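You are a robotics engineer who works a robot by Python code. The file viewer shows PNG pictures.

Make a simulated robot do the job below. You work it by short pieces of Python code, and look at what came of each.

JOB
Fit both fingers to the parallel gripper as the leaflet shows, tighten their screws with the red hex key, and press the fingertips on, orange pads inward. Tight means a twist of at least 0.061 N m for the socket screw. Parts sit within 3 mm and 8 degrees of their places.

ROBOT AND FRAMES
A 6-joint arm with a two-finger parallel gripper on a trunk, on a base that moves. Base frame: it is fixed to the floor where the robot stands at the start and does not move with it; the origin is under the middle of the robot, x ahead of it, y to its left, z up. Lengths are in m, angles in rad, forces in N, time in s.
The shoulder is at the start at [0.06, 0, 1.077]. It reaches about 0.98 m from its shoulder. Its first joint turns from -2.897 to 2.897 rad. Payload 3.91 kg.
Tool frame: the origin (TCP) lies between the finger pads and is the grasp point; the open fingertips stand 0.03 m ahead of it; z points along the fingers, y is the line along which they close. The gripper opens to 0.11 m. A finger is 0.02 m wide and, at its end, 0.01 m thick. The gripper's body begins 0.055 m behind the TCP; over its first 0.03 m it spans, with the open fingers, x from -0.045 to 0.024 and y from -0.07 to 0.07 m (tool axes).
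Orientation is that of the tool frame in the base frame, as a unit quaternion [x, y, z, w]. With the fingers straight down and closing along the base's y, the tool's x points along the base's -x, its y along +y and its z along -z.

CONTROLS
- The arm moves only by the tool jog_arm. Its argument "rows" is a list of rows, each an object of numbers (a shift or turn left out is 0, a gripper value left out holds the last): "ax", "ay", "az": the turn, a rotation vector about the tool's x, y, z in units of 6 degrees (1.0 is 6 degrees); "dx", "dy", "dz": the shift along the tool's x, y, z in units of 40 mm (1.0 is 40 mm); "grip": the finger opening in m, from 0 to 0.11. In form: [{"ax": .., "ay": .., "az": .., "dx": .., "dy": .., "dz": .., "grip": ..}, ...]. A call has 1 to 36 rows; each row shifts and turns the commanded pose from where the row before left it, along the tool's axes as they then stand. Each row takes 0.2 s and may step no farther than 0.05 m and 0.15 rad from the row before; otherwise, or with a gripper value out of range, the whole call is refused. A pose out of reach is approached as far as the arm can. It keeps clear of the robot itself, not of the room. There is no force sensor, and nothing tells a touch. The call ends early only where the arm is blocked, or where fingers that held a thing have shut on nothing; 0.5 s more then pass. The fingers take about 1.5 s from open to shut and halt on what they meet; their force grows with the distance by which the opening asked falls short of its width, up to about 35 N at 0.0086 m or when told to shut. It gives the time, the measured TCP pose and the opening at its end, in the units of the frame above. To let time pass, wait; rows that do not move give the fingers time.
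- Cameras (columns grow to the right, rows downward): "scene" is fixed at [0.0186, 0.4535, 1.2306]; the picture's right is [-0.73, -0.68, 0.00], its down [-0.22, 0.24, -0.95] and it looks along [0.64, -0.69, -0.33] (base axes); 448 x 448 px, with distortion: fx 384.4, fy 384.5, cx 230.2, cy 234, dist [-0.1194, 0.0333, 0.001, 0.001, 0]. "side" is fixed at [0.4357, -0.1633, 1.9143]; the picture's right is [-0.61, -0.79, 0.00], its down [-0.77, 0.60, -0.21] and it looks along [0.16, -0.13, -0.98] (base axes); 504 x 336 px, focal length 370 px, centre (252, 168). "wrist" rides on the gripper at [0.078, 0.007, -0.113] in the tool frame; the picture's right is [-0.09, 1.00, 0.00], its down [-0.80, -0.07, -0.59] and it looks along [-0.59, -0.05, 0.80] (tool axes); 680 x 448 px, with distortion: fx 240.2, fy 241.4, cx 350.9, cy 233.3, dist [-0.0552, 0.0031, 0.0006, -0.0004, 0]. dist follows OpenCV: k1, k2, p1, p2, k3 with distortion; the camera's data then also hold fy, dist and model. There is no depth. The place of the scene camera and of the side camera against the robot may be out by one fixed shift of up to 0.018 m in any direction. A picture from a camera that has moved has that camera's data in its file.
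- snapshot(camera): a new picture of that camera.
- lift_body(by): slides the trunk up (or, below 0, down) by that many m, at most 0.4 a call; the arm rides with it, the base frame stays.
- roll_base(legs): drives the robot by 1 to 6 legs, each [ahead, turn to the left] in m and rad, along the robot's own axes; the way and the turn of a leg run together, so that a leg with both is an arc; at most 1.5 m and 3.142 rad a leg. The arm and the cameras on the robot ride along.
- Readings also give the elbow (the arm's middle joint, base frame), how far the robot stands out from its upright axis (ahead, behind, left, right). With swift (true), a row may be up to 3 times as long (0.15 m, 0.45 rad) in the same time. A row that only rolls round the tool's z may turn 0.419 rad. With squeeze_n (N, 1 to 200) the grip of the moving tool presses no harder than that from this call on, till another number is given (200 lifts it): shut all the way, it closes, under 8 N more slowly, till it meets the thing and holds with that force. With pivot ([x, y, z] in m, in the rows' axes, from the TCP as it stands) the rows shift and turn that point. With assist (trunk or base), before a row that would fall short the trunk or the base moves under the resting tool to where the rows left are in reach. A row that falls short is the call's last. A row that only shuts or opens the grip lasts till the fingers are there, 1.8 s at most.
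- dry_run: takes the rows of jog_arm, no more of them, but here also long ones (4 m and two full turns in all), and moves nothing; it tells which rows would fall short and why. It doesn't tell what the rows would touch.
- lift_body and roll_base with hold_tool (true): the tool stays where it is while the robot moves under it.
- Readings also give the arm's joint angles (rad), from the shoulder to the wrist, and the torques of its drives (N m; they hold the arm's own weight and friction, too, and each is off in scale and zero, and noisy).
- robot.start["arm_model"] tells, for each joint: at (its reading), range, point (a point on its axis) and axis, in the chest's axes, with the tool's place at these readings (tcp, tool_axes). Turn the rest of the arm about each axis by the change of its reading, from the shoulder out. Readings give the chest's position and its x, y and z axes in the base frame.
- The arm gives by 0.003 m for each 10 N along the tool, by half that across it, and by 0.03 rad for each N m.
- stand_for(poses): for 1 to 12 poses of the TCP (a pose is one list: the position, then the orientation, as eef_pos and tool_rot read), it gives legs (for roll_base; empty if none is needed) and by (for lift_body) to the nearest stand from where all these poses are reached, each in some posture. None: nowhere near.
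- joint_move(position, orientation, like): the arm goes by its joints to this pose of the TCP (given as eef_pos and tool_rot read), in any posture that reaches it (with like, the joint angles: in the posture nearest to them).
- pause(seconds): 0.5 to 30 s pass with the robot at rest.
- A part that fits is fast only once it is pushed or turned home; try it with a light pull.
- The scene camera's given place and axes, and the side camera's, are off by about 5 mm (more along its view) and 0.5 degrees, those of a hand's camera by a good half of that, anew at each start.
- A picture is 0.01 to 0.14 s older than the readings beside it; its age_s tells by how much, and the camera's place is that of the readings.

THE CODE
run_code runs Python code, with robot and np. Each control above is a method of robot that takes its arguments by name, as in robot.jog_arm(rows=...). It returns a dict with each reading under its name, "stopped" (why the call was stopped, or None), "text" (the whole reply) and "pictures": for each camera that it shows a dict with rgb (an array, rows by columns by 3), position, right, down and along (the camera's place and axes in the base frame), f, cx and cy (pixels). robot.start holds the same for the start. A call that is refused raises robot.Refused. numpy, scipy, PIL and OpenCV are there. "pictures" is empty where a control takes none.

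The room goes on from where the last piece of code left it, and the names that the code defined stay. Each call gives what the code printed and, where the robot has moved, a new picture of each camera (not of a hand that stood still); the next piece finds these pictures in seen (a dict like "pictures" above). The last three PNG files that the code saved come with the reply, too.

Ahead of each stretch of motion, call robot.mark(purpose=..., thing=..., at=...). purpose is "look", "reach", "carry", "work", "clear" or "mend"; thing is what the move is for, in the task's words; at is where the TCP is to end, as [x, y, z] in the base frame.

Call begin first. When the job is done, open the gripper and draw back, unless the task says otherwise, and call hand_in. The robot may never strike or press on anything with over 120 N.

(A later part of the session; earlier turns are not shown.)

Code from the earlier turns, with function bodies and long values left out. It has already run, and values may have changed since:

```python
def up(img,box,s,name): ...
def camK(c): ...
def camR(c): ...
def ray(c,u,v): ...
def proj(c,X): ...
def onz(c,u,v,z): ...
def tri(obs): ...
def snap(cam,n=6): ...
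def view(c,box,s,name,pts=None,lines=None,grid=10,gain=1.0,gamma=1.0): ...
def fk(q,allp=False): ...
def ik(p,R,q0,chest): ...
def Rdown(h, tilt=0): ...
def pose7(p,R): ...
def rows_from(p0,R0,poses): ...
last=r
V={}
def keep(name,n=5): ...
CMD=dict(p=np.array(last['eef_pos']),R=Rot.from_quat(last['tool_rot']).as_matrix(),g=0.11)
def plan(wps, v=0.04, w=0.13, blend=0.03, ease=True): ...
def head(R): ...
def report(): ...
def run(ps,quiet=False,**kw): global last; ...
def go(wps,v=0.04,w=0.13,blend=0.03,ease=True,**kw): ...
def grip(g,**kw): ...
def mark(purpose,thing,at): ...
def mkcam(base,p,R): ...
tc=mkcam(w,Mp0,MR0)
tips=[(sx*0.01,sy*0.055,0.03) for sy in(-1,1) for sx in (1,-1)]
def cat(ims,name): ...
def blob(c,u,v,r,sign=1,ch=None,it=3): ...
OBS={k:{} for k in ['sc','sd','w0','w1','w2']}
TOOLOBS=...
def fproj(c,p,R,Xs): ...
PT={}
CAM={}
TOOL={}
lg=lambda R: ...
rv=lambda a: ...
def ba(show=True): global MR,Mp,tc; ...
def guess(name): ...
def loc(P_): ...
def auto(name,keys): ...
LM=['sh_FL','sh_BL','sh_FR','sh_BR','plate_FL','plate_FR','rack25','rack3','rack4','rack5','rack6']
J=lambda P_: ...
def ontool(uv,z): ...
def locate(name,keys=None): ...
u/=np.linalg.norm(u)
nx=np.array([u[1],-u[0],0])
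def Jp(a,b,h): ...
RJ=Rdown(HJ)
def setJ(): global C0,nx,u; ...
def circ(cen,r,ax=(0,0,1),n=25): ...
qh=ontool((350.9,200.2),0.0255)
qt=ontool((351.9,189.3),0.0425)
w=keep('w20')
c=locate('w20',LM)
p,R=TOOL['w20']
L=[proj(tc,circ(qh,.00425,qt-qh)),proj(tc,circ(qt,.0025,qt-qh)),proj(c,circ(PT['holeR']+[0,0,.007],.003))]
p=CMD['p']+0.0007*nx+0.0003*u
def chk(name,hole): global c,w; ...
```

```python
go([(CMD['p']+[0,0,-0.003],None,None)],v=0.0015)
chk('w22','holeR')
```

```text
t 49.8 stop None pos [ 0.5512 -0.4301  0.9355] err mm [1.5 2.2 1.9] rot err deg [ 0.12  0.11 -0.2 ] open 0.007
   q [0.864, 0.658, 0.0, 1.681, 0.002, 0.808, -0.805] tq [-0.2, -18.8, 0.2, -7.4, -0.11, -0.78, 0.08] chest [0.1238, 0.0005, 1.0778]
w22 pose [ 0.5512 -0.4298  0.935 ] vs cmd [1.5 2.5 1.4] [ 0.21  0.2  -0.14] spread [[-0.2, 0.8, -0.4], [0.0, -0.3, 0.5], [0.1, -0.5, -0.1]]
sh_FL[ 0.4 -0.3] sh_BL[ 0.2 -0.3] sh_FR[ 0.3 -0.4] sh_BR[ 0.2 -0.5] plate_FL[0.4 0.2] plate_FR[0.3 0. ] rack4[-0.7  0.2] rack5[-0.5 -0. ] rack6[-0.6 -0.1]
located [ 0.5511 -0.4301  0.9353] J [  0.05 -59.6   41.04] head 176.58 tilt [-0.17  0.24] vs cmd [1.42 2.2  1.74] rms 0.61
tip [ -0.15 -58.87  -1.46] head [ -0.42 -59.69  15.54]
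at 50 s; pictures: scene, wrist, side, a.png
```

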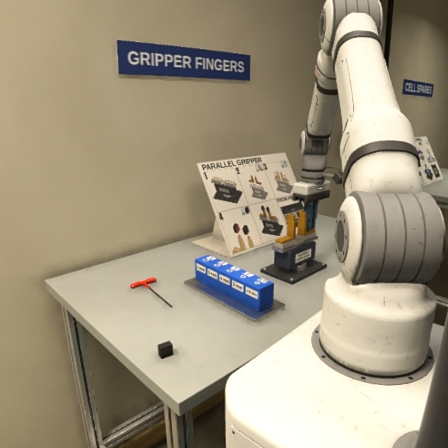

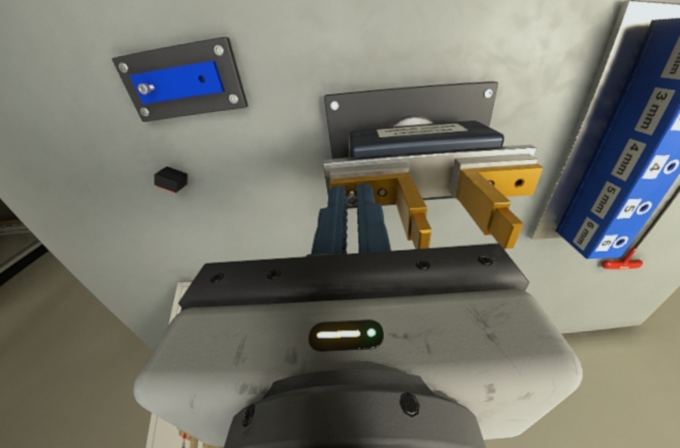

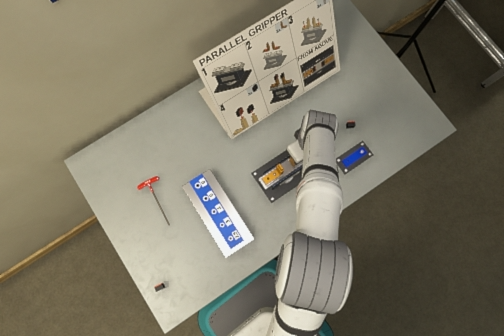

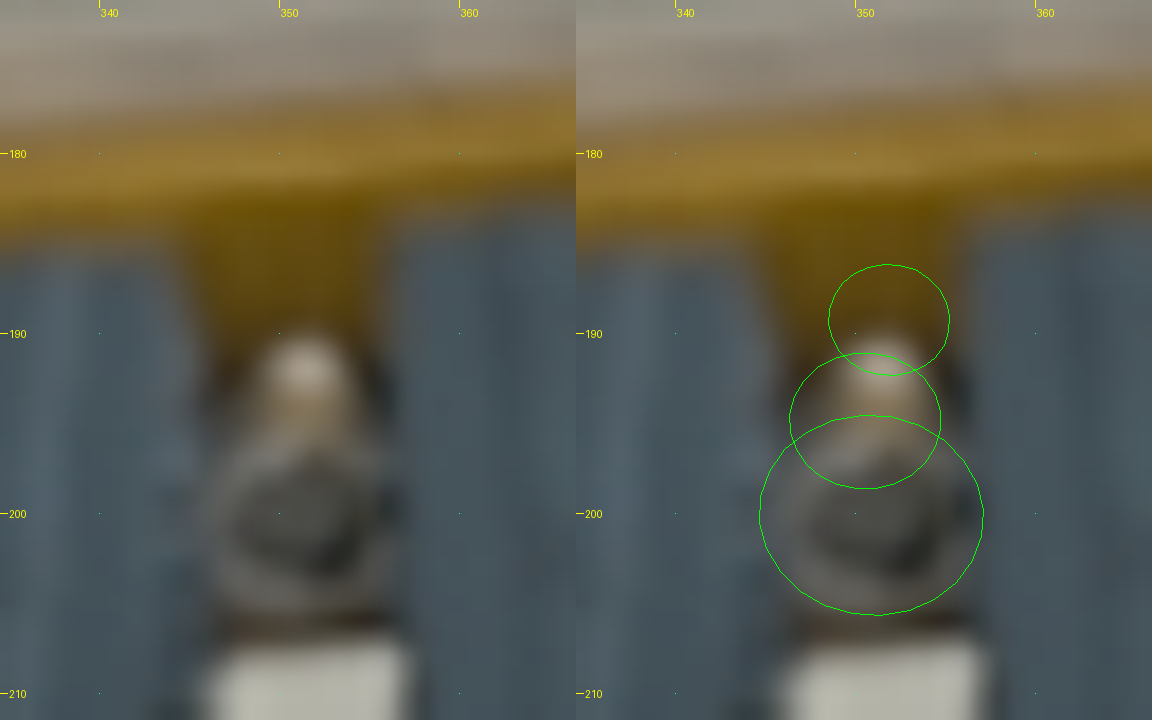

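```python
def spin(deg,dz=0,piv=(0,0,0),step=20,dxy=(0,0),**kw):
    # clockwise from above, about the vertical through the tool point piv
    n=int(np.ceil(abs(deg)/step))+1;st=np.ones(n)
    if n>2: st[0]=st[-1]=.5
    ts=np.cumsum(st)/st.sum();R0_=CMD['R'];P_=CMD['p']+R0_@np.array(piv);ps=[]
    for t in ts:
        R=rv([0,0,-np.radians(deg)*t])@R0_;ps.append((P_+np.array([dxy[0],dxy[1],dz])*t-R@np.array(piv),R,None))
    big=abs(np.radians(deg))*st.max()/st.sum()>0.149
    if big: kw['swift']=True
    return run(ps,**kw)
mark('work','screw',TOOL['w22'][0])
go([(CMD['p']+[0,0,0.0005]-0.0003*u,None,None)],quiet=True)
def roll(deg,step=20,**kw):
    global last
    n=int(np.ceil(abs(deg)/step))+1;st=np.ones(n)
    if n>2: st[0]=st[-1]=.5
    st=st/st.sum()*deg/6
    last=robot.jog_arm(rows=[dict(az=float(a)) for a in st],**kw)
    CMD['R']=CMD['R']@rv([0,0,np.radians(deg)]);report()
roll(180,18)
chk('w23','holeR')
```

```text
t 52.7 stop None pos [ 0.5481 -0.4305  0.9339] err mm [-1.6  2.1 -0.2] rot err deg [ 0.34 -0.01 -0.09] open 0.007
   q [0.867, 0.658, 0.0, 1.684, 0.005, 0.805, 2.334] tq [-0.18, -19.83, 0.18, -9.62, 0.01, -1.98, -0.03] chest [0.1234, 0.0006, 1.0774]
w23 pose [ 0.5491 -0.4305  0.9345] vs cmd [-0.6  2.1  0.5] [ 0.33 -0.03 -0.16] spread [[-0.1, 0.2, 1.2], [-1.0, -0.0, -0.6], [1.0, -0.1, -0.5]]
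sh_FL[-1.1  1.7] sh_BL[-1.   2.2] sh_FR[-1.5  1.9] sh_BR[-1.3  2.3] plate_FL[-2.7  4.7] plate_FR[-1.9  1.4] rack25[0.  0.8] rack3[0.3 0.9] rack4[0.5 0.8] rack5[1.  1.1]
located [ 0.5506 -0.4318  0.9347] J [ -0.34 -61.35  40.47] head -3.4 tilt [0.12 0.38] vs cmd [0.95 0.79 0.67] rms 1.84
tip [ -0.19 -61.62  -2.03] head [  0.1  -60.99  14.97]
at 53 s; pictures: scene, wrist, side, a.png
```

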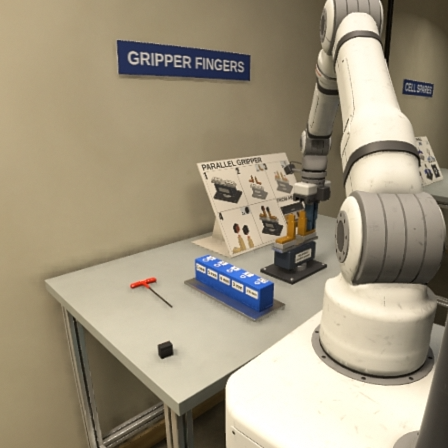

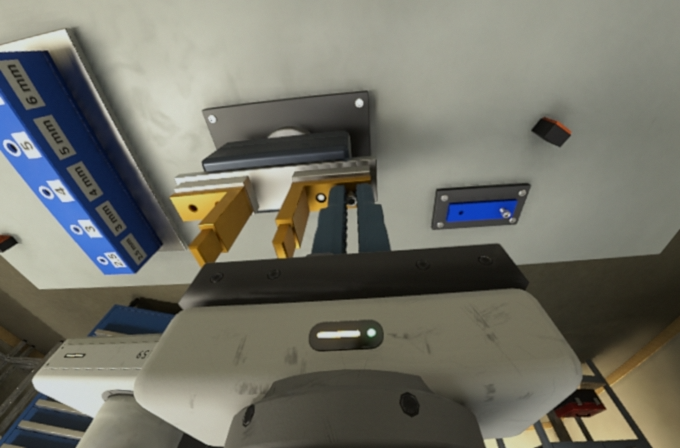

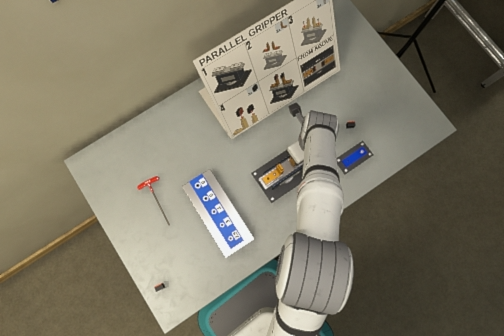

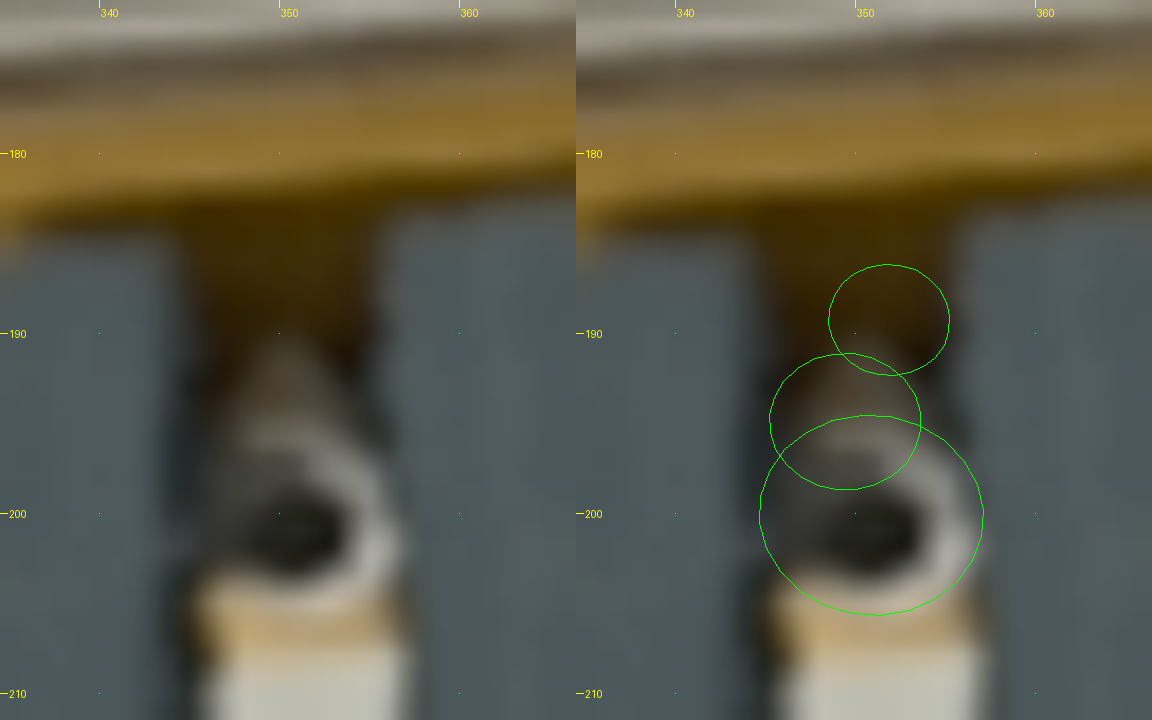

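```python
OBS['w23']={}
auto('w23',['sh_FL','sh_BL','sh_FR','sh_BR','plate_BL','plate_BR','rack25','rack3','rack4','rack5'])
OBS['w23']['fL_h']=blob(V['w23'],192.7,208,6.5,-1,0);OBS['w22']['fL_h']=blob(V['w22'],518.7,182.7,6.5,-1,0);OBS['w16']['fL_h']=blob(V['w16'],389.8,154.5,5.5,-1,0);OBS['w19']['fL_h']=blob(V['w19'],505,171.3,6,-1,0)
for k in('w20','w21'): OBS[k]={}
ba(['holeL','holeR','fL_h','scr2']);setJ()
print(proj(tc,tips)-np.array([t[1] for t in TOOLOBS]))
for k in ('w22','w23'):
    p,R=TOOL[k];print(k,J(p),np.round((p-V[k]['cmd'][0])*1e3,2),np.round((p-V[k]['rd']['eef_pos'])*1e3,2),np.degrees(R[:2,2]),'hole in tool',R.T@(PT['holeR']-p))
print(J(PT['fL_h']))
c=CAM['w23']
view(V['w23'],(160,90,400,270),6,'a.png',pts=proj(c,[PT[k] for k in('plate_BL','plate_BR','fL_h')]+[Jp(0,-38,6)]),gamma=.7)
view(V['w22'],(310,90,550,270),6,'b.png',pts=proj(CAM['w22'],[PT[k] for k in('plate_FL','plate_FR','fL_h')]+[Jp(0,-38,6)]),gamma=.7)
```

```text
sh_FL[0.1 0.2] sh_BL[0.3 0.6] sh_FR[-0.1  0.3] sh_BR[0.2 0.5] plate_BL[ 0.4 -0.6] plate_BR[1.3 0.6] rack25[0.  0.2] rack3[0.1 0.1] rack4[-0.  -0.2] rack5[ 0.1 -0.1]
cost 248.3 dof 505 mount mm [-0.5  2.7 -7.2] +- [0.2 0.3 0.5] deg [0.03 0.15 0.01] +- [0.05 0.03 0.04] Mp [ 0.0802  0.0065 -0.12  ]
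   w5 [('keytip', array([ 0.6, -0.7]))]
holeL [ 0.5572 -0.3105  0.895 ] [0.3 0.3 0.8]
holeR [ 0.5503 -0.4302  0.8949] [0.4 0.4 0.8]
fL_h [ 0.5576 -0.3104  0.9017] [0.3 0.3 0.6]
scr2 [ 0.4598 -0.5995  0.8226] [0.3 0.4 0.6]
[[ 0.4447 -0.3253]
 [ 0.6773  0.6607]
 [-0.681   0.2386]
 [-0.7159  1.1447]]
w22 [  0.6  -59.61  40.33] [1.24 2.34 1.73] [-0.26  0.17 -0.22] [-0.1489  0.2083] hole in tool [ 0.0005 -0.0005  0.0403]
w23 [ -0.79 -60.39  39.82] [-0.17  1.95  0.72] [ 1.41 -0.12  0.87] [0.0308 0.3146] hole in tool [ 0.0008 -0.0002  0.0398]
[ 0.41 60.12  6.7 ]
at 53 s; pictures: a.png, b.png
```

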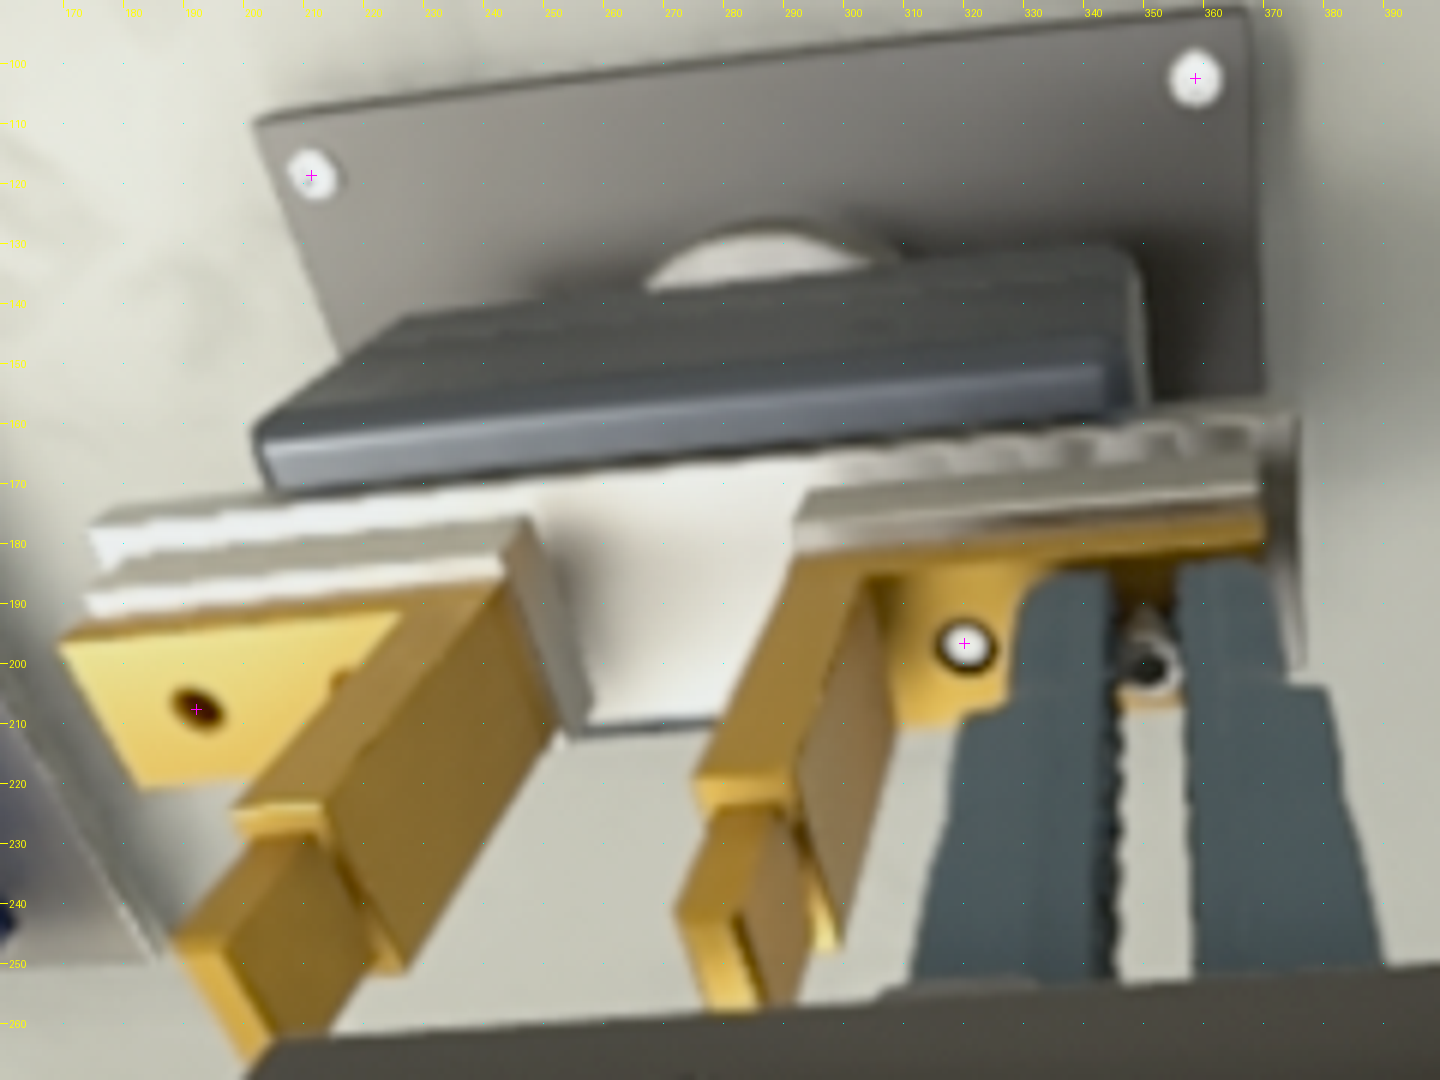

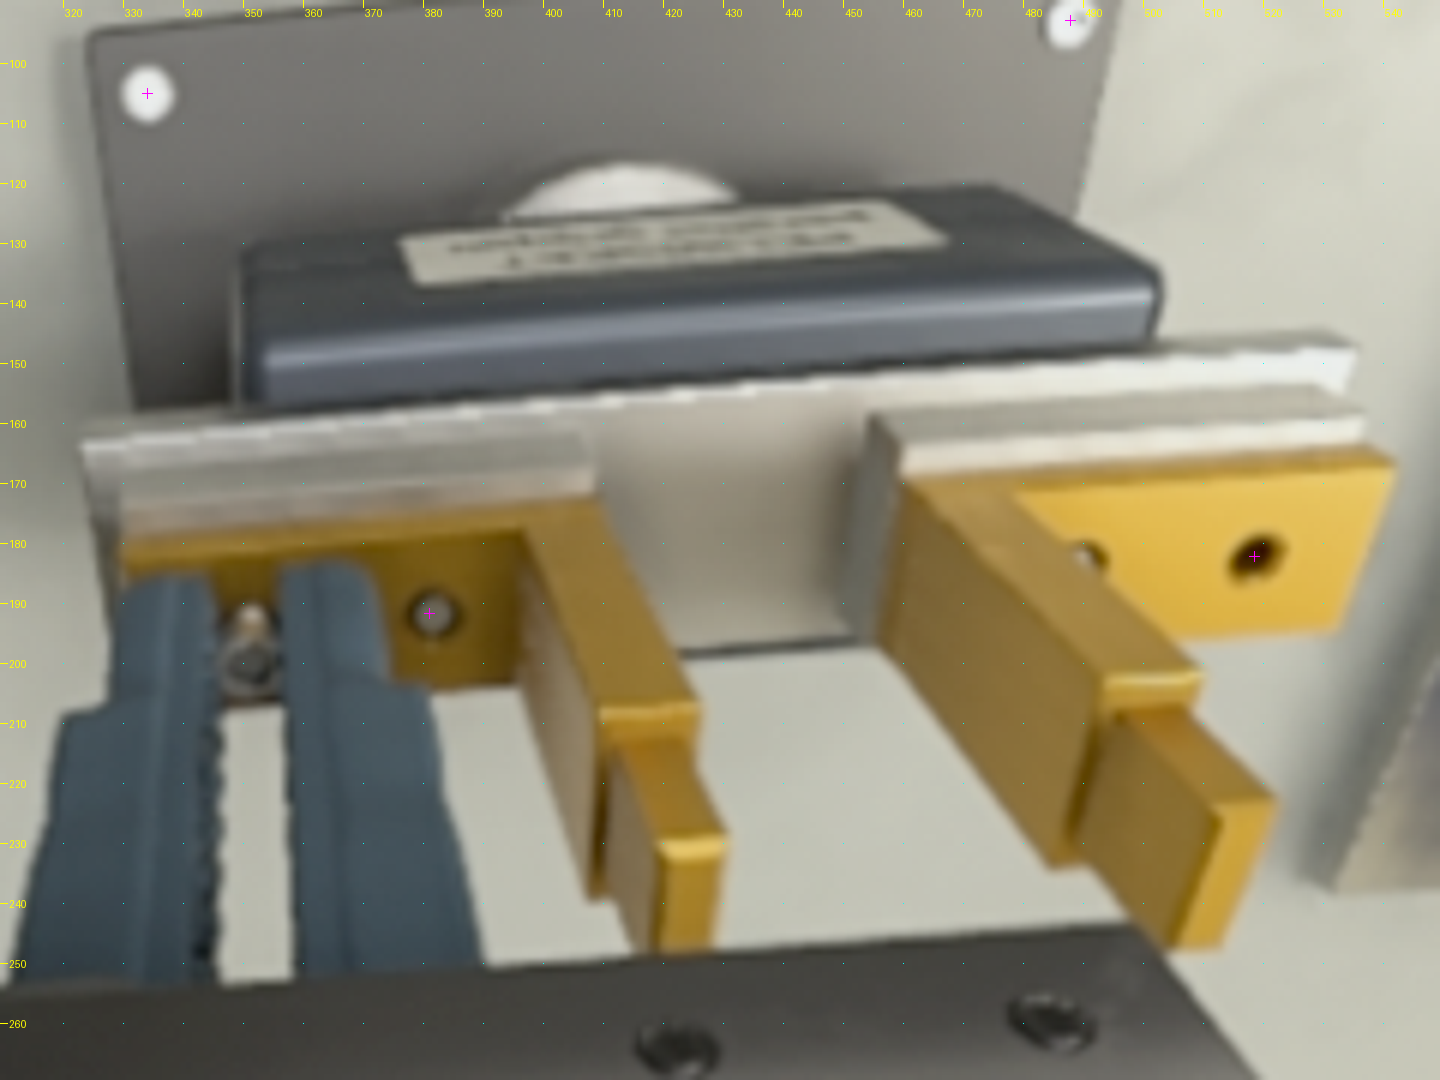

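```python
LM2=['sh_FL','sh_BL','sh_FR','sh_BR','plate_BL','plate_BR','rack25','rack3','rack4','rack5','fL_h']
go([(CMD['p']-0.0014*nx+0.0003*u+[0,0,0.003],None,None)],v=0.0015)
w=keep('w24');c=locate('w24',LM2)
cat([view(V['w23'],(335,172,367,212),18,'a.png',gamma=.7),view(w,(335,172,367,212),18,'a.png',gamma=.7)],'a.png')
```

```text
t 53.5 stop None pos [ 0.5481 -0.4304  0.9339] err mm [-0.2  1.8 -3.2] rot err deg [ 0.23 -0.01 -0.09] open 0.007
   q [0.867, 0.654, 0.0, 1.688, 0.003, 0.803, 2.334] tq [0.35, -23.63, -0.08, -9.68, 0.03, -1.18, 0.05] chest [0.1233, -0.0003, 1.0774]
w24 pose [ 0.5488 -0.4303  0.9349] vs cmd [ 0.5  1.9 -2.1] [ 0.24 -0.02 -0.14] spread [[0.3, -0.1, 0.8], [-0.7, -0.1, -1.0], [0.4, 0.2, 0.3]]
sh_FL[-0.3  0.6] sh_BL[-0.2  0.7] sh_FR[-0.7  0.5] sh_BR[-0.   0.7] plate_BL[0.1 1.1] plate_BR[-0.2  0.8] rack25[0.5 0.9] rack3[0.5 0.9] rack4[0.5 1.1] rack5[0.5 1.2] fL_h[0.5 1. ]
located [ 0.5497 -0.4305  0.9349] J [ -0.65 -60.21  39.95] head -3.52 tilt [0.03 0.21] vs cmd [ 1.36  1.73 -2.15] rms 0.74
at 54 s; pictures: scene, wrist, side, a.png
```

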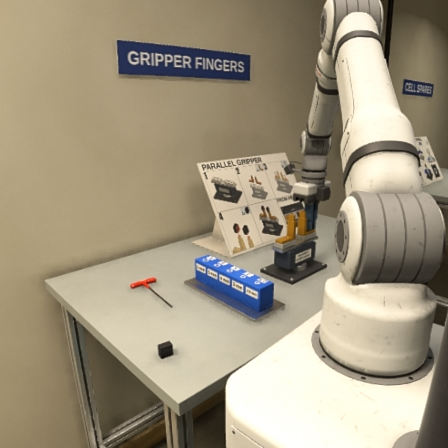

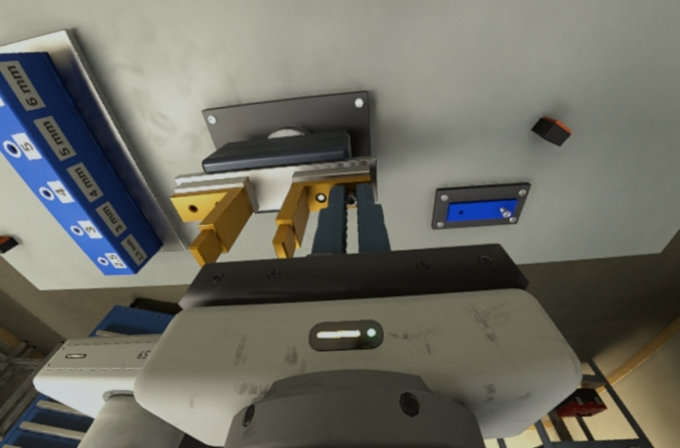

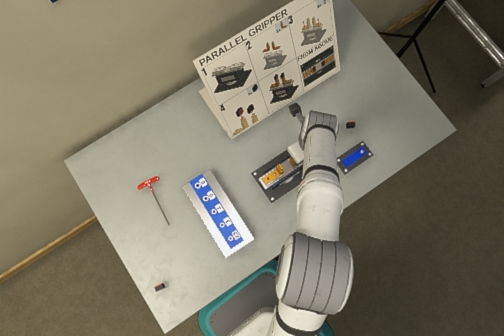

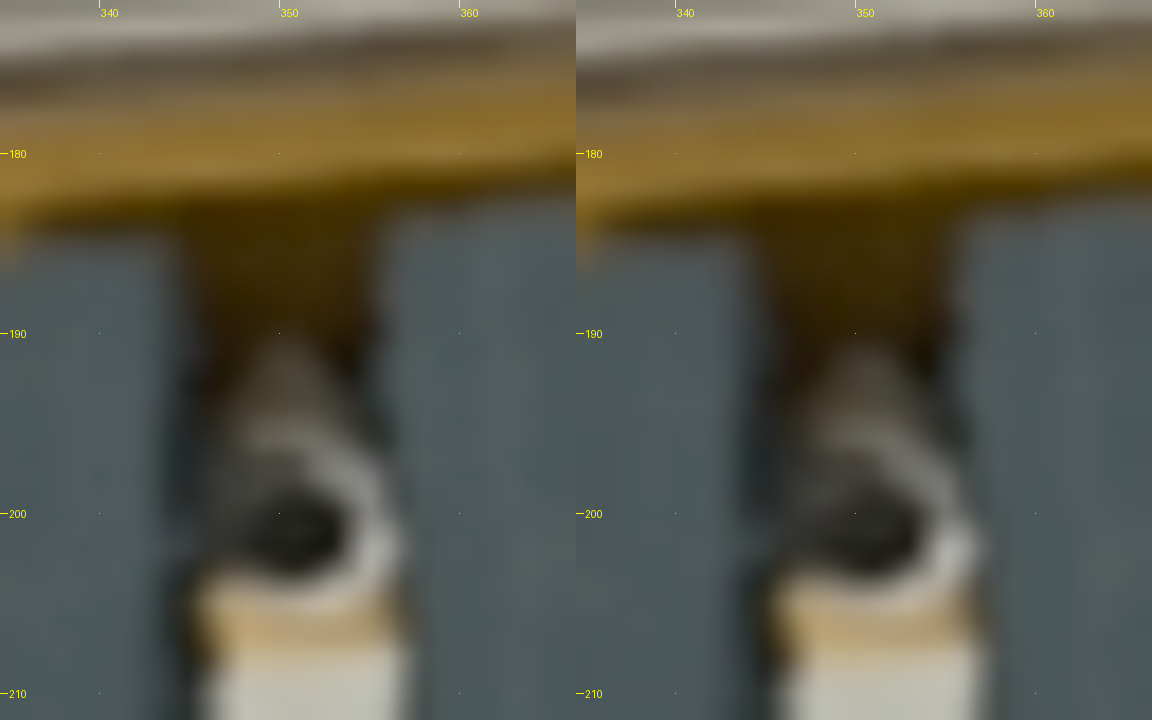

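```python
mark('clear','screw',CMD['p']+[0,0,0.05])
run([(CMD['p']+[0,0,-0.0015],CMD['R'],None),(CMD['p']+[0,0,-0.0015],CMD['R'],0.016)],quiet=True)
go([(CMD['p']+[0,0,0.02],None,None)],v=0.012,quiet=True)
w=keep('w25');c=locate('w25',LM2)
view(w,(300,150,400,220),12,'b.png',gamma=.7,pts=proj(c,[PT['holeR']+[0,0,h] for h in(.007,.0145)]))
s2=PT['scr2'].copy();OFF=np.array([.0018,.0010,-.0008])
mark('reach','screw',s2+[0,0,.025])
go([(CMD['p']+[-0.005,-0.02,0.02],Rdown(5),None),((0.51,-0.51,0.96),Rdown(85),None),(s2-OFF+[0,0,0.075],RJ,0.022),(s2-OFF+[0,0,0.033],None,None)],v=0.03,w=0.145)
w=keep('w26');c=locate('w26',['sh_FL','sh_FR','sh_BL','plate_FR'])
print(TOOL['w26'][0]-s2)
view(w,(290,140,470,240),7,'a.png',pts=proj(c,[PT['scr2']]),gamma=.8)
```

```text
w25 pose [ 0.5508 -0.4311  0.9556] vs cmd [2.5 1.1 0. ] [ 0.21 -0.07 -0.12] spread [[0.3, -1.0, 0.2], [0.3, 0.4, 0.7], [-0.5, 0.6, -0.9]]
sh_FL[-0.1  0.1] sh_BL[-0.1  0.1] sh_FR[-0.  0.] sh_BR[0.1 0. ] plate_BL[-0.4  0. ] plate_BR[-0.3 -0.3] rack25[-0.5  0.3] rack3[-0.3  0.4] rack4[-0.5  0.4] rack5[-0.6  0.3] fL_h[-0.4  0.1]
located [ 0.5507 -0.4313  0.9552] J [  0.45 -60.97  60.25] head -3.51 tilt [0.07 0.19] vs cmd [ 2.42  0.91 -0.35] rms 0.47
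t 60.9 stop None pos [ 0.4599 -0.6002  0.8544] err mm [ 1.9  0.3 -2. ] rot err deg [ 0.23  0.11 -0.09] open 0.0218
   q [1.14, 0.979, 0.0, 1.292, 0.0, 0.873, -1.079] tq [0.61, -26.73, 0.43, -7.71, -0.01, -0.09, 0.1] chest [0.1235, -0.0006, 1.0775]
w26 pose [ 0.4599 -0.6001  0.8542] vs cmd [ 1.9  0.4 -2.2] [ 0.15  0.13 -0.1 ] spread [[0.8, -0.3, 0.2], [0.0, -0.1, 0.2], [-0.8, 0.4, -0.4]]
sh_FL[0.1 0.2] sh_FR[-0.3  0.2] sh_BL[0.2 0.1] plate_FR[ 0.4 -0.2]
located [ 0.46   -0.6     0.8538] J [ -80.47 -234.68  -41.15] head 176.51 tilt [-0.12  0.16] vs cmd [ 1.98  0.47 -2.63] rms 0.55
[ 0.0002 -0.0005  0.0312]
at 61 s; pictures: scene, wrist, side, b.png, a.png
```

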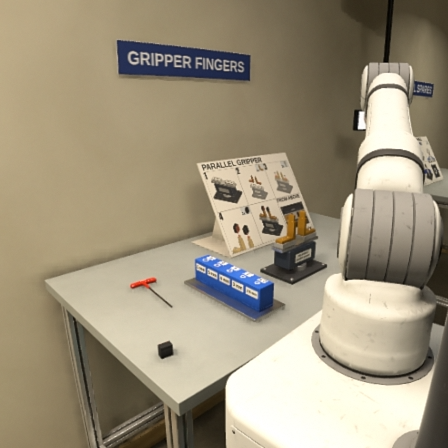

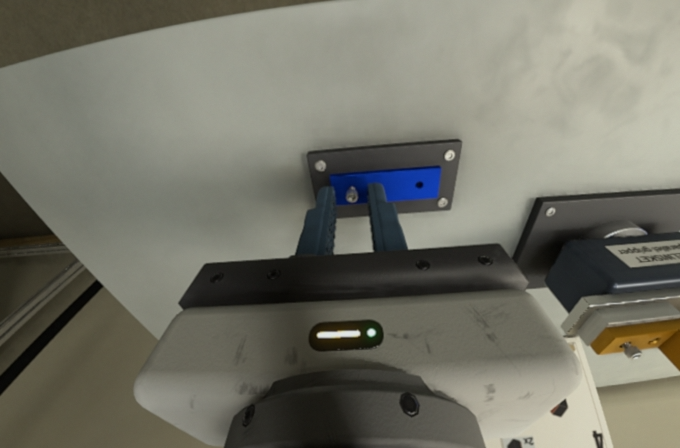

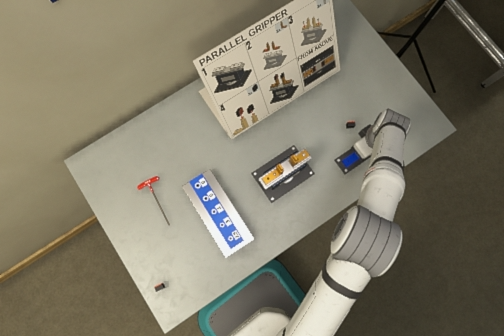

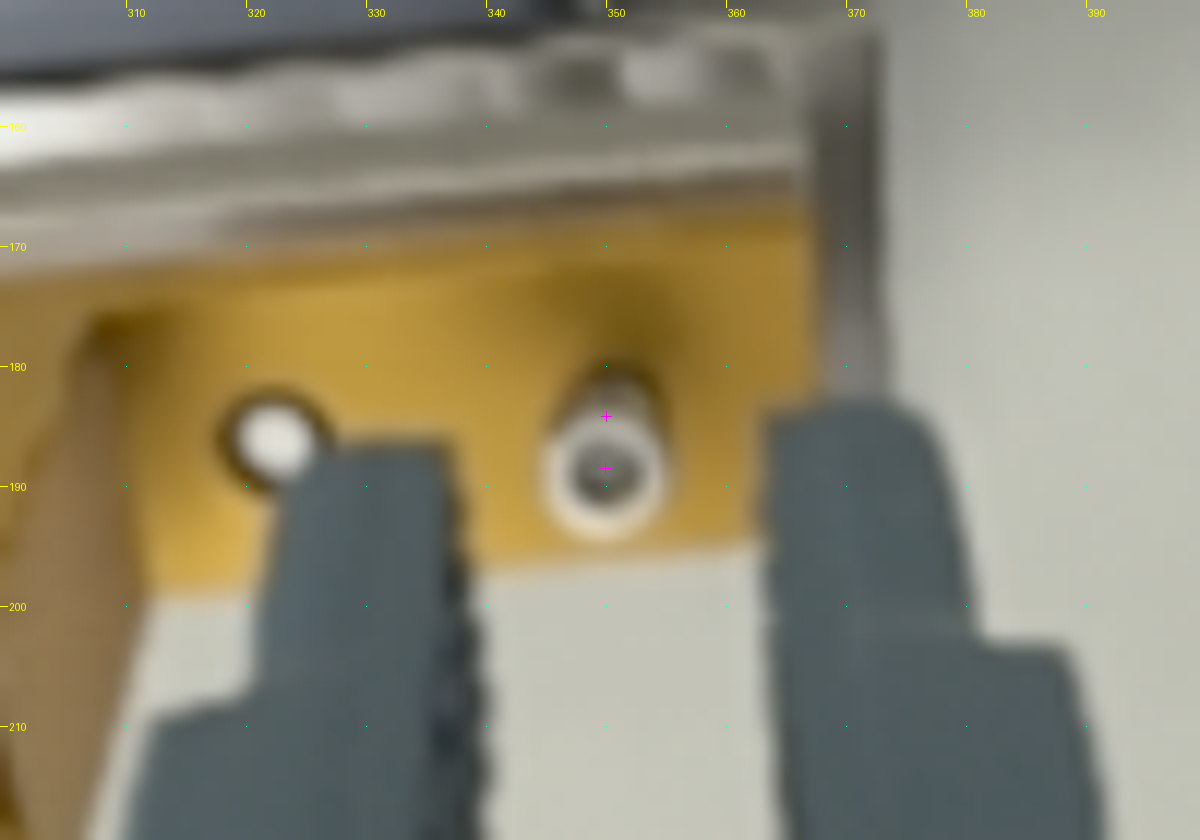

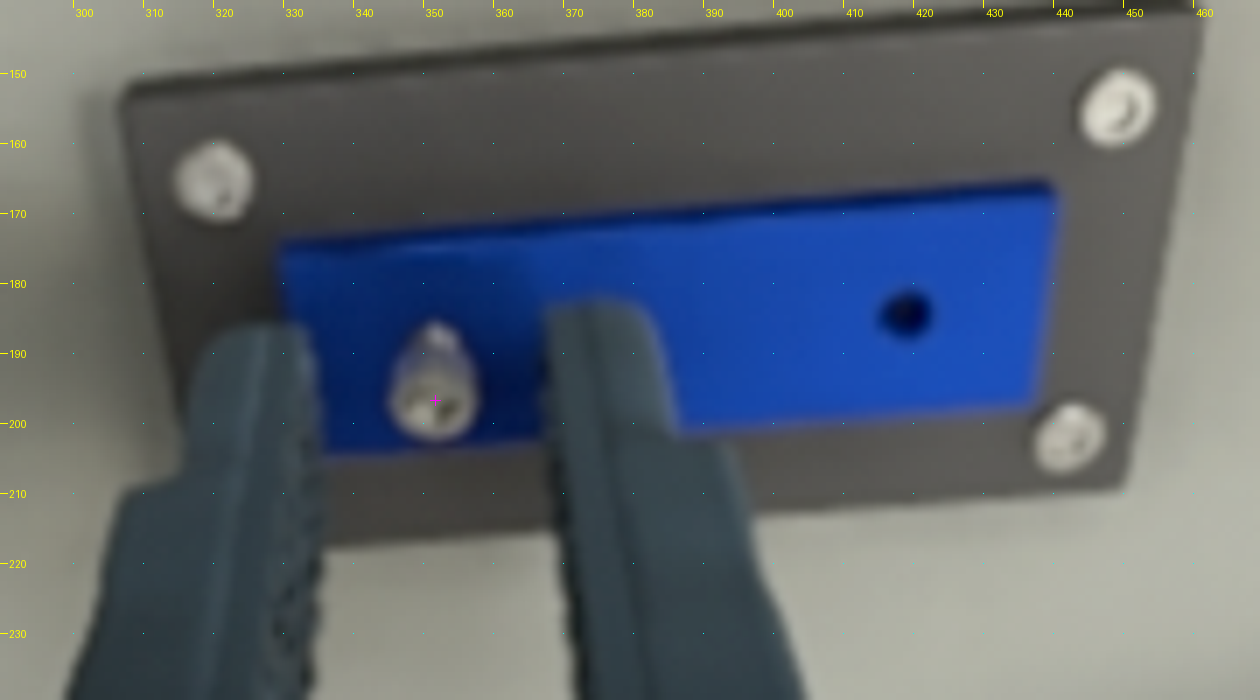

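```python
p=CMD['p']+[-0.0003,0.0005,0];p[2]=s2[2]+0.0255
go([(p,None,0.018)],v=0.005,quiet=True)
grip(0.0,squeeze_n=15)
w=keep('w27');c=locate('w27',['sh_FL','sh_FR','sh_BL','plate_FR']);zh=TOOL['w27'][0][2]-s2[2];print(zh,TOOL['w27'][0]-s2)
assert 0.006<last['opening']<0.009
tS=Jp(0,60,41)
mark('carry','screw',tS)
OFF=np.array([.0016,.0016,-.0005])
go([(p+[0,0,0.012],None,None)],v=0.006,quiet=True)
go([(p+[0.005,0.005,0.10],None,None),((0.49,-0.40,1.0),None,None),(tS-OFF+[-0.03,0.0,0.06],None,None),(tS-OFF+[0,0,0.04],None,None),(tS-OFF+[0,0,0.014],None,None)],v=0.03)
LM1=LM
w=keep('w28',10);c=locate('w28',LM)
qh=ontool((350.9,200.9),zh);qt=ontool((350.6,190),zh+0.017);print(qh,qt)
L=[proj(tc,circ(qh,.00425,qt-qh)),proj(tc,circ(qt,.0025,qt-qh)),proj(c,circ(PT['fL_h'],.003))]
cat([view(w,(335,172,367,212),20,'a.png',gamma=.7),view(w,(335,172,367,212),20,'a.png',gamma=.7,lines=L)],'a.png')
```

```text
t 63.3 stop None pos [ 0.46   -0.5986  0.8486] err mm [2.3 1.4 0.5] rot err deg [ 0.12  0.11 -0.09] open 0.0068
   q [1.138, 0.984, 0.0, 1.3, -0.002, 0.859, -1.077] tq [0.18, -25.66, 0.03, -8.24, 0.03, 0.13, 0.01] chest [0.1234, -0.0006, 1.0775]
w27 pose [ 0.4599 -0.5986  0.848 ] vs cmd [ 2.2  1.5 -0.1] [ 0.06  0.13 -0.08] spread [[0.4, -0.7, -0.6], [0.1, -0.0, 0.6], [-0.5, 0.7, 0.0]]
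sh_FL[0.  1.2] sh_FR[-0.7  1.2] sh_BL[0.  1.1] plate_FR[0.5 0.6]
located [ 0.4595 -0.5982  0.847 ] J [ -80.99 -232.9   -47.97] head 176.52 tilt [-0.12  0.06] vs cmd [ 1.86  1.78 -1.14] rms 1.03
0.024360920781411388 [-0.0002  0.0013  0.0244]
t 68.4 stop None pos [ 0.5576 -0.3105  0.9505] err mm [2.  1.6 0. ] rot err deg [ 0.23  0.11 -0.09] open 0.0068
   q [0.693, 0.482, 0.0, 1.957, 0.0, 0.705, -0.632] tq [0.49, -18.22, 0.2, -6.62, 0.11, -0.09, 0.0] chest [0.1234, -0.0004, 1.0775]
w28 pose [ 0.5577 -0.3107  0.95  ] vs cmd [ 2.1  1.4 -0.5] [ 0.19  0.19 -0.15] spread [[0.1, -0.0, -1.1], [-0.1, 0.2, 0.5], [-0.0, -0.2, 0.5]]
sh_FL[ 0.7 -0.4] sh_BL[ 0.8 -0.4] sh_FR[ 0.7 -0.2] sh_BR[ 0.7 -0.3] plate_FL[ 0.2 -0.4] plate_FR[ 0.5 -0.3] rack25[ 0.7 -0.5] rack3[ 0.7 -0.5] rack4[ 0.6 -0.3] rack5[ 0.4 -0.3] rack6[ 0.3 -0.2]
located [ 0.5579 -0.311   0.9501] J [ 0.74 59.51 55.18] head 176.48 tilt [-0.19  0.12] vs cmd [ 2.31  1.07 -0.32] rms 0.56
[ 0.0007 -0.0001  0.0244] [ 0.0004 -0.0003  0.0414]
at 68 s; pictures: scene, wrist, side, a.png
```

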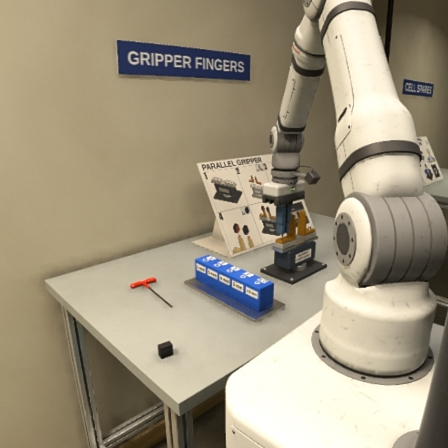

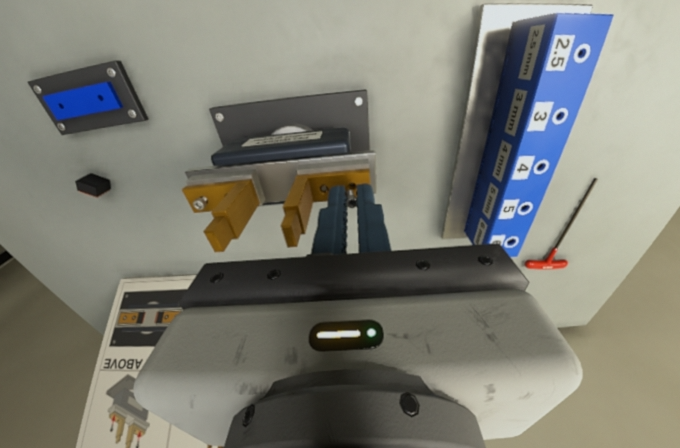

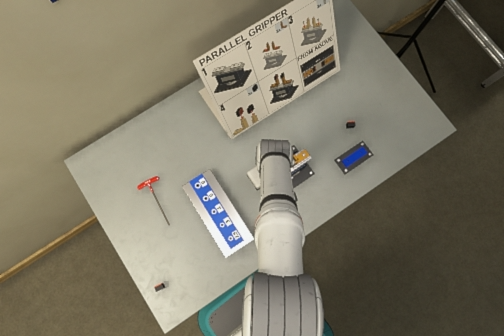

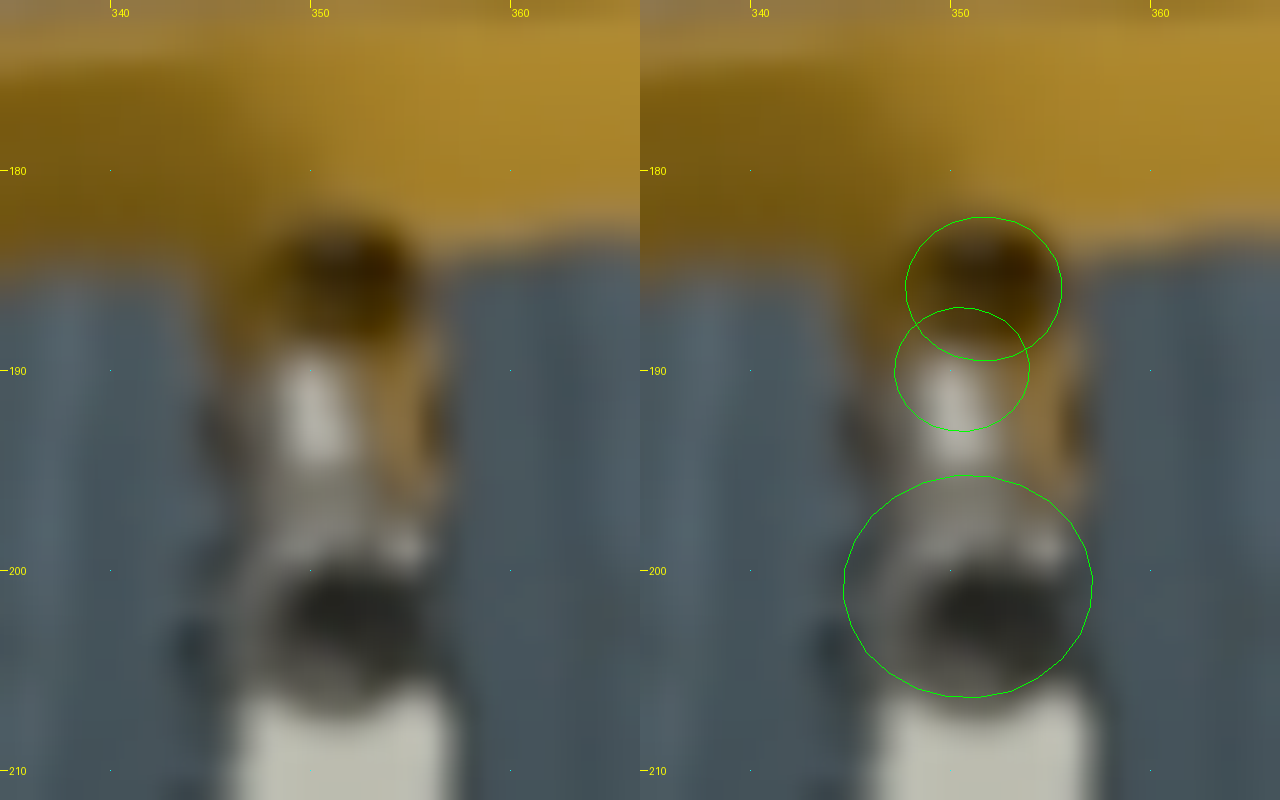

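```python
qh=ontool((351.4,202.2),zh);qt=ontool((349.6,191.3),zh+0.017);print(qh,qt)
p,R=TOOL['w28'];e=PT['fL_h']-(p+R@qt);print(J(p+R@qt),e)
go([(CMD['p']+e+[0,0,0.0015],None,None)],v=0.004)
chk('w29','holeL')
```

```text
[-0.0004  0.0001  0.0244] [-0.0006 -0.0012  0.0414]
[ 1.19 58.43 13.81] [-0.0007  0.0017 -0.0071]
t 69.5 stop None pos [ 0.5571 -0.3105  0.9431] err mm [ 2.2 -0.1 -1.7] rot err deg [ 0.23  0.11 -0.09] open 0.0068
   q [0.693, 0.49, 0.0, 1.967, 0.002, 0.688, -0.632] tq [0.27, -18.51, 0.17, -6.89, 0.01, 0.08, 0.03] chest [0.1234, -0.0005, 1.0775]
w29 pose [ 0.5567 -0.3099  0.9435] vs cmd [ 1.8  0.5 -1.3] [ 0.15  0.14 -0.13] spread [[0.1, 0.1, -0.0], [0.4, -0.6, -0.4], [-0.5, 0.6, 0.4]]
sh_FL[ 1.3 -0.1] sh_BL[ 1.2 -0.1] sh_FR[1.4 0.1] sh_BR[1.5 0.2] plate_FL[0.1 0.1] plate_FR[ 0.7 -0.1] rack25[-0.3  0.2] rack3[-0.2 -0.1] rack4[-0.1 -0.1] rack5[-0.  -0.3] rack6[-0.1 -0.3]
located [ 0.5565 -0.31    0.9442] J [-0.69 60.41 49.28] head 176.5 tilt [-0.15  0.09] vs cmd [ 1.61  0.32 -0.61] rms 0.66
tip [-0.21 59.31  7.92] head [-0.39 60.58 24.92]
at 69 s; pictures: scene, wrist, side, a.png
```

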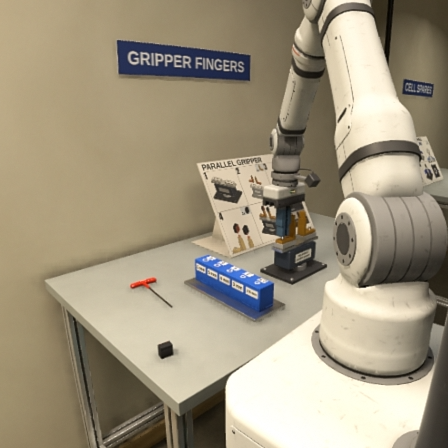

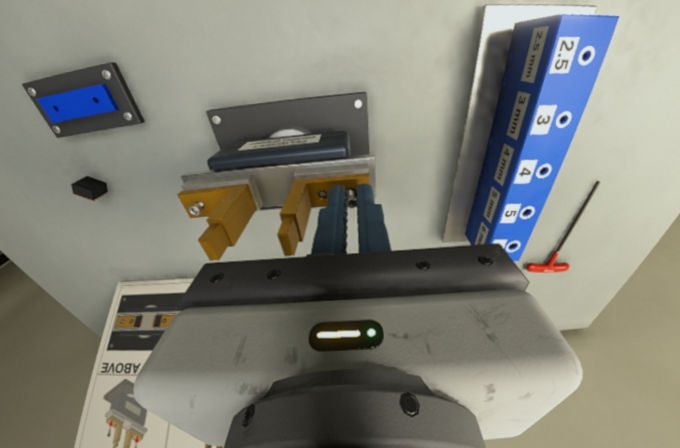

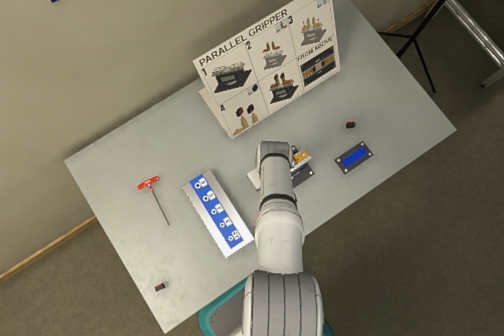

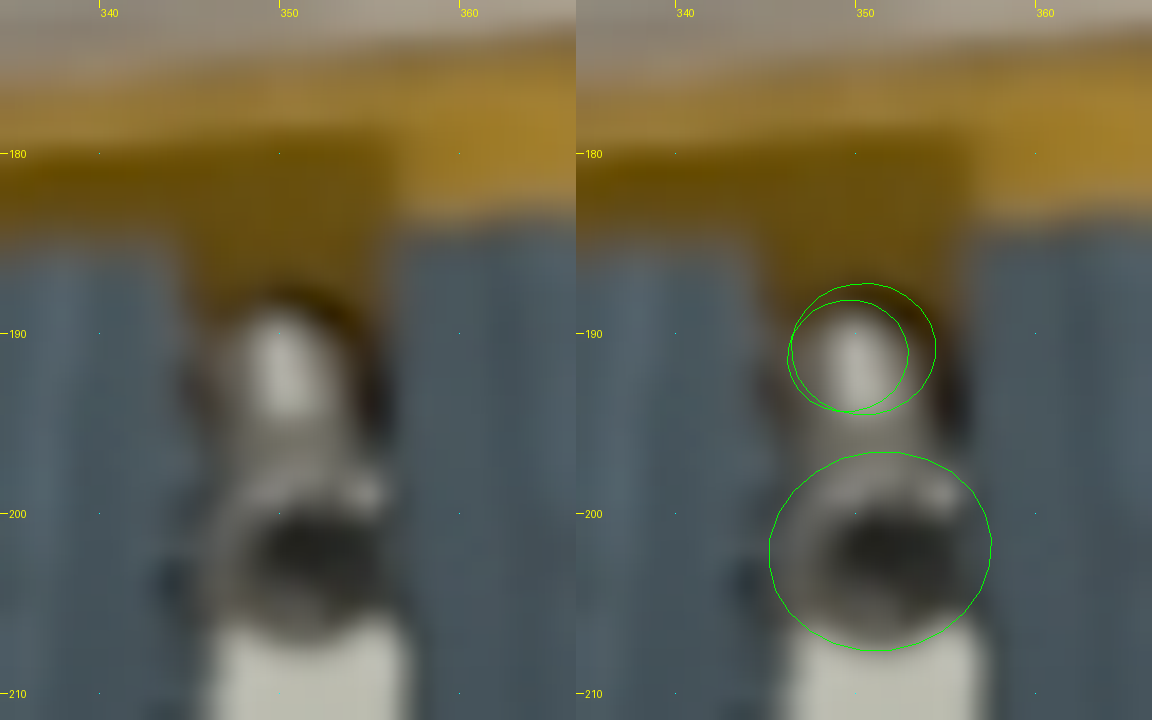

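```python
p=CMD['p']+0.0002*nx+0.0007*u
go([(p+[0,0,-0.0003],None,None),(p+[0,0,-0.0035],None,None),(p-0.0011*u+[0,0,-0.011],None,None)],v=0.0018,blend=0.0005)
chk('w30','holeL')
```

```text
t 71.4 stop None pos [ 0.557  -0.3098  0.9342] err mm [1.9 1.  0.4] rot err deg [ 0.12  0.11 -0.09] open 0.0067
   q [0.693, 0.506, 0.0, 1.97, 0.0, 0.665, -0.632] tq [-1.98, -14.99, 0.32, -5.78, 0.44, -0.25, 0.12] chest [0.1231, -0.0005, 1.0776]
w30 pose [ 0.5564 -0.31    0.9349] vs cmd [1.3 0.8 1.1] [ 0.02  0.1  -0.11] spread [[-1.0, -0.0, 0.2], [0.6, 0.2, -0.7], [0.4, -0.2, 0.5]]
sh_FL[0.8 0.4] sh_BL[0.5 0.6] sh_FR[0.6 0.4] sh_BR[0.6 0.7] plate_FL[-0.1  0.4] plate_FR[0.3 0.4] rack25[-0.   0.3] rack3[0.  0.2] rack4[0.1 0.1] rack5[0.1 0. ] rack6[0.1 0.1]
located [ 0.5562 -0.3101  0.935 ] J [-1.06 60.32 40.06] head 176.5 tilt [-0.13  0.01] vs cmd [1.06 0.66 1.17] rms 0.53
tip [-0.57 59.16 -1.3 ] head [-0.75 60.45 15.7 ]
at 71 s; pictures: scene, wrist, side, a.png
```

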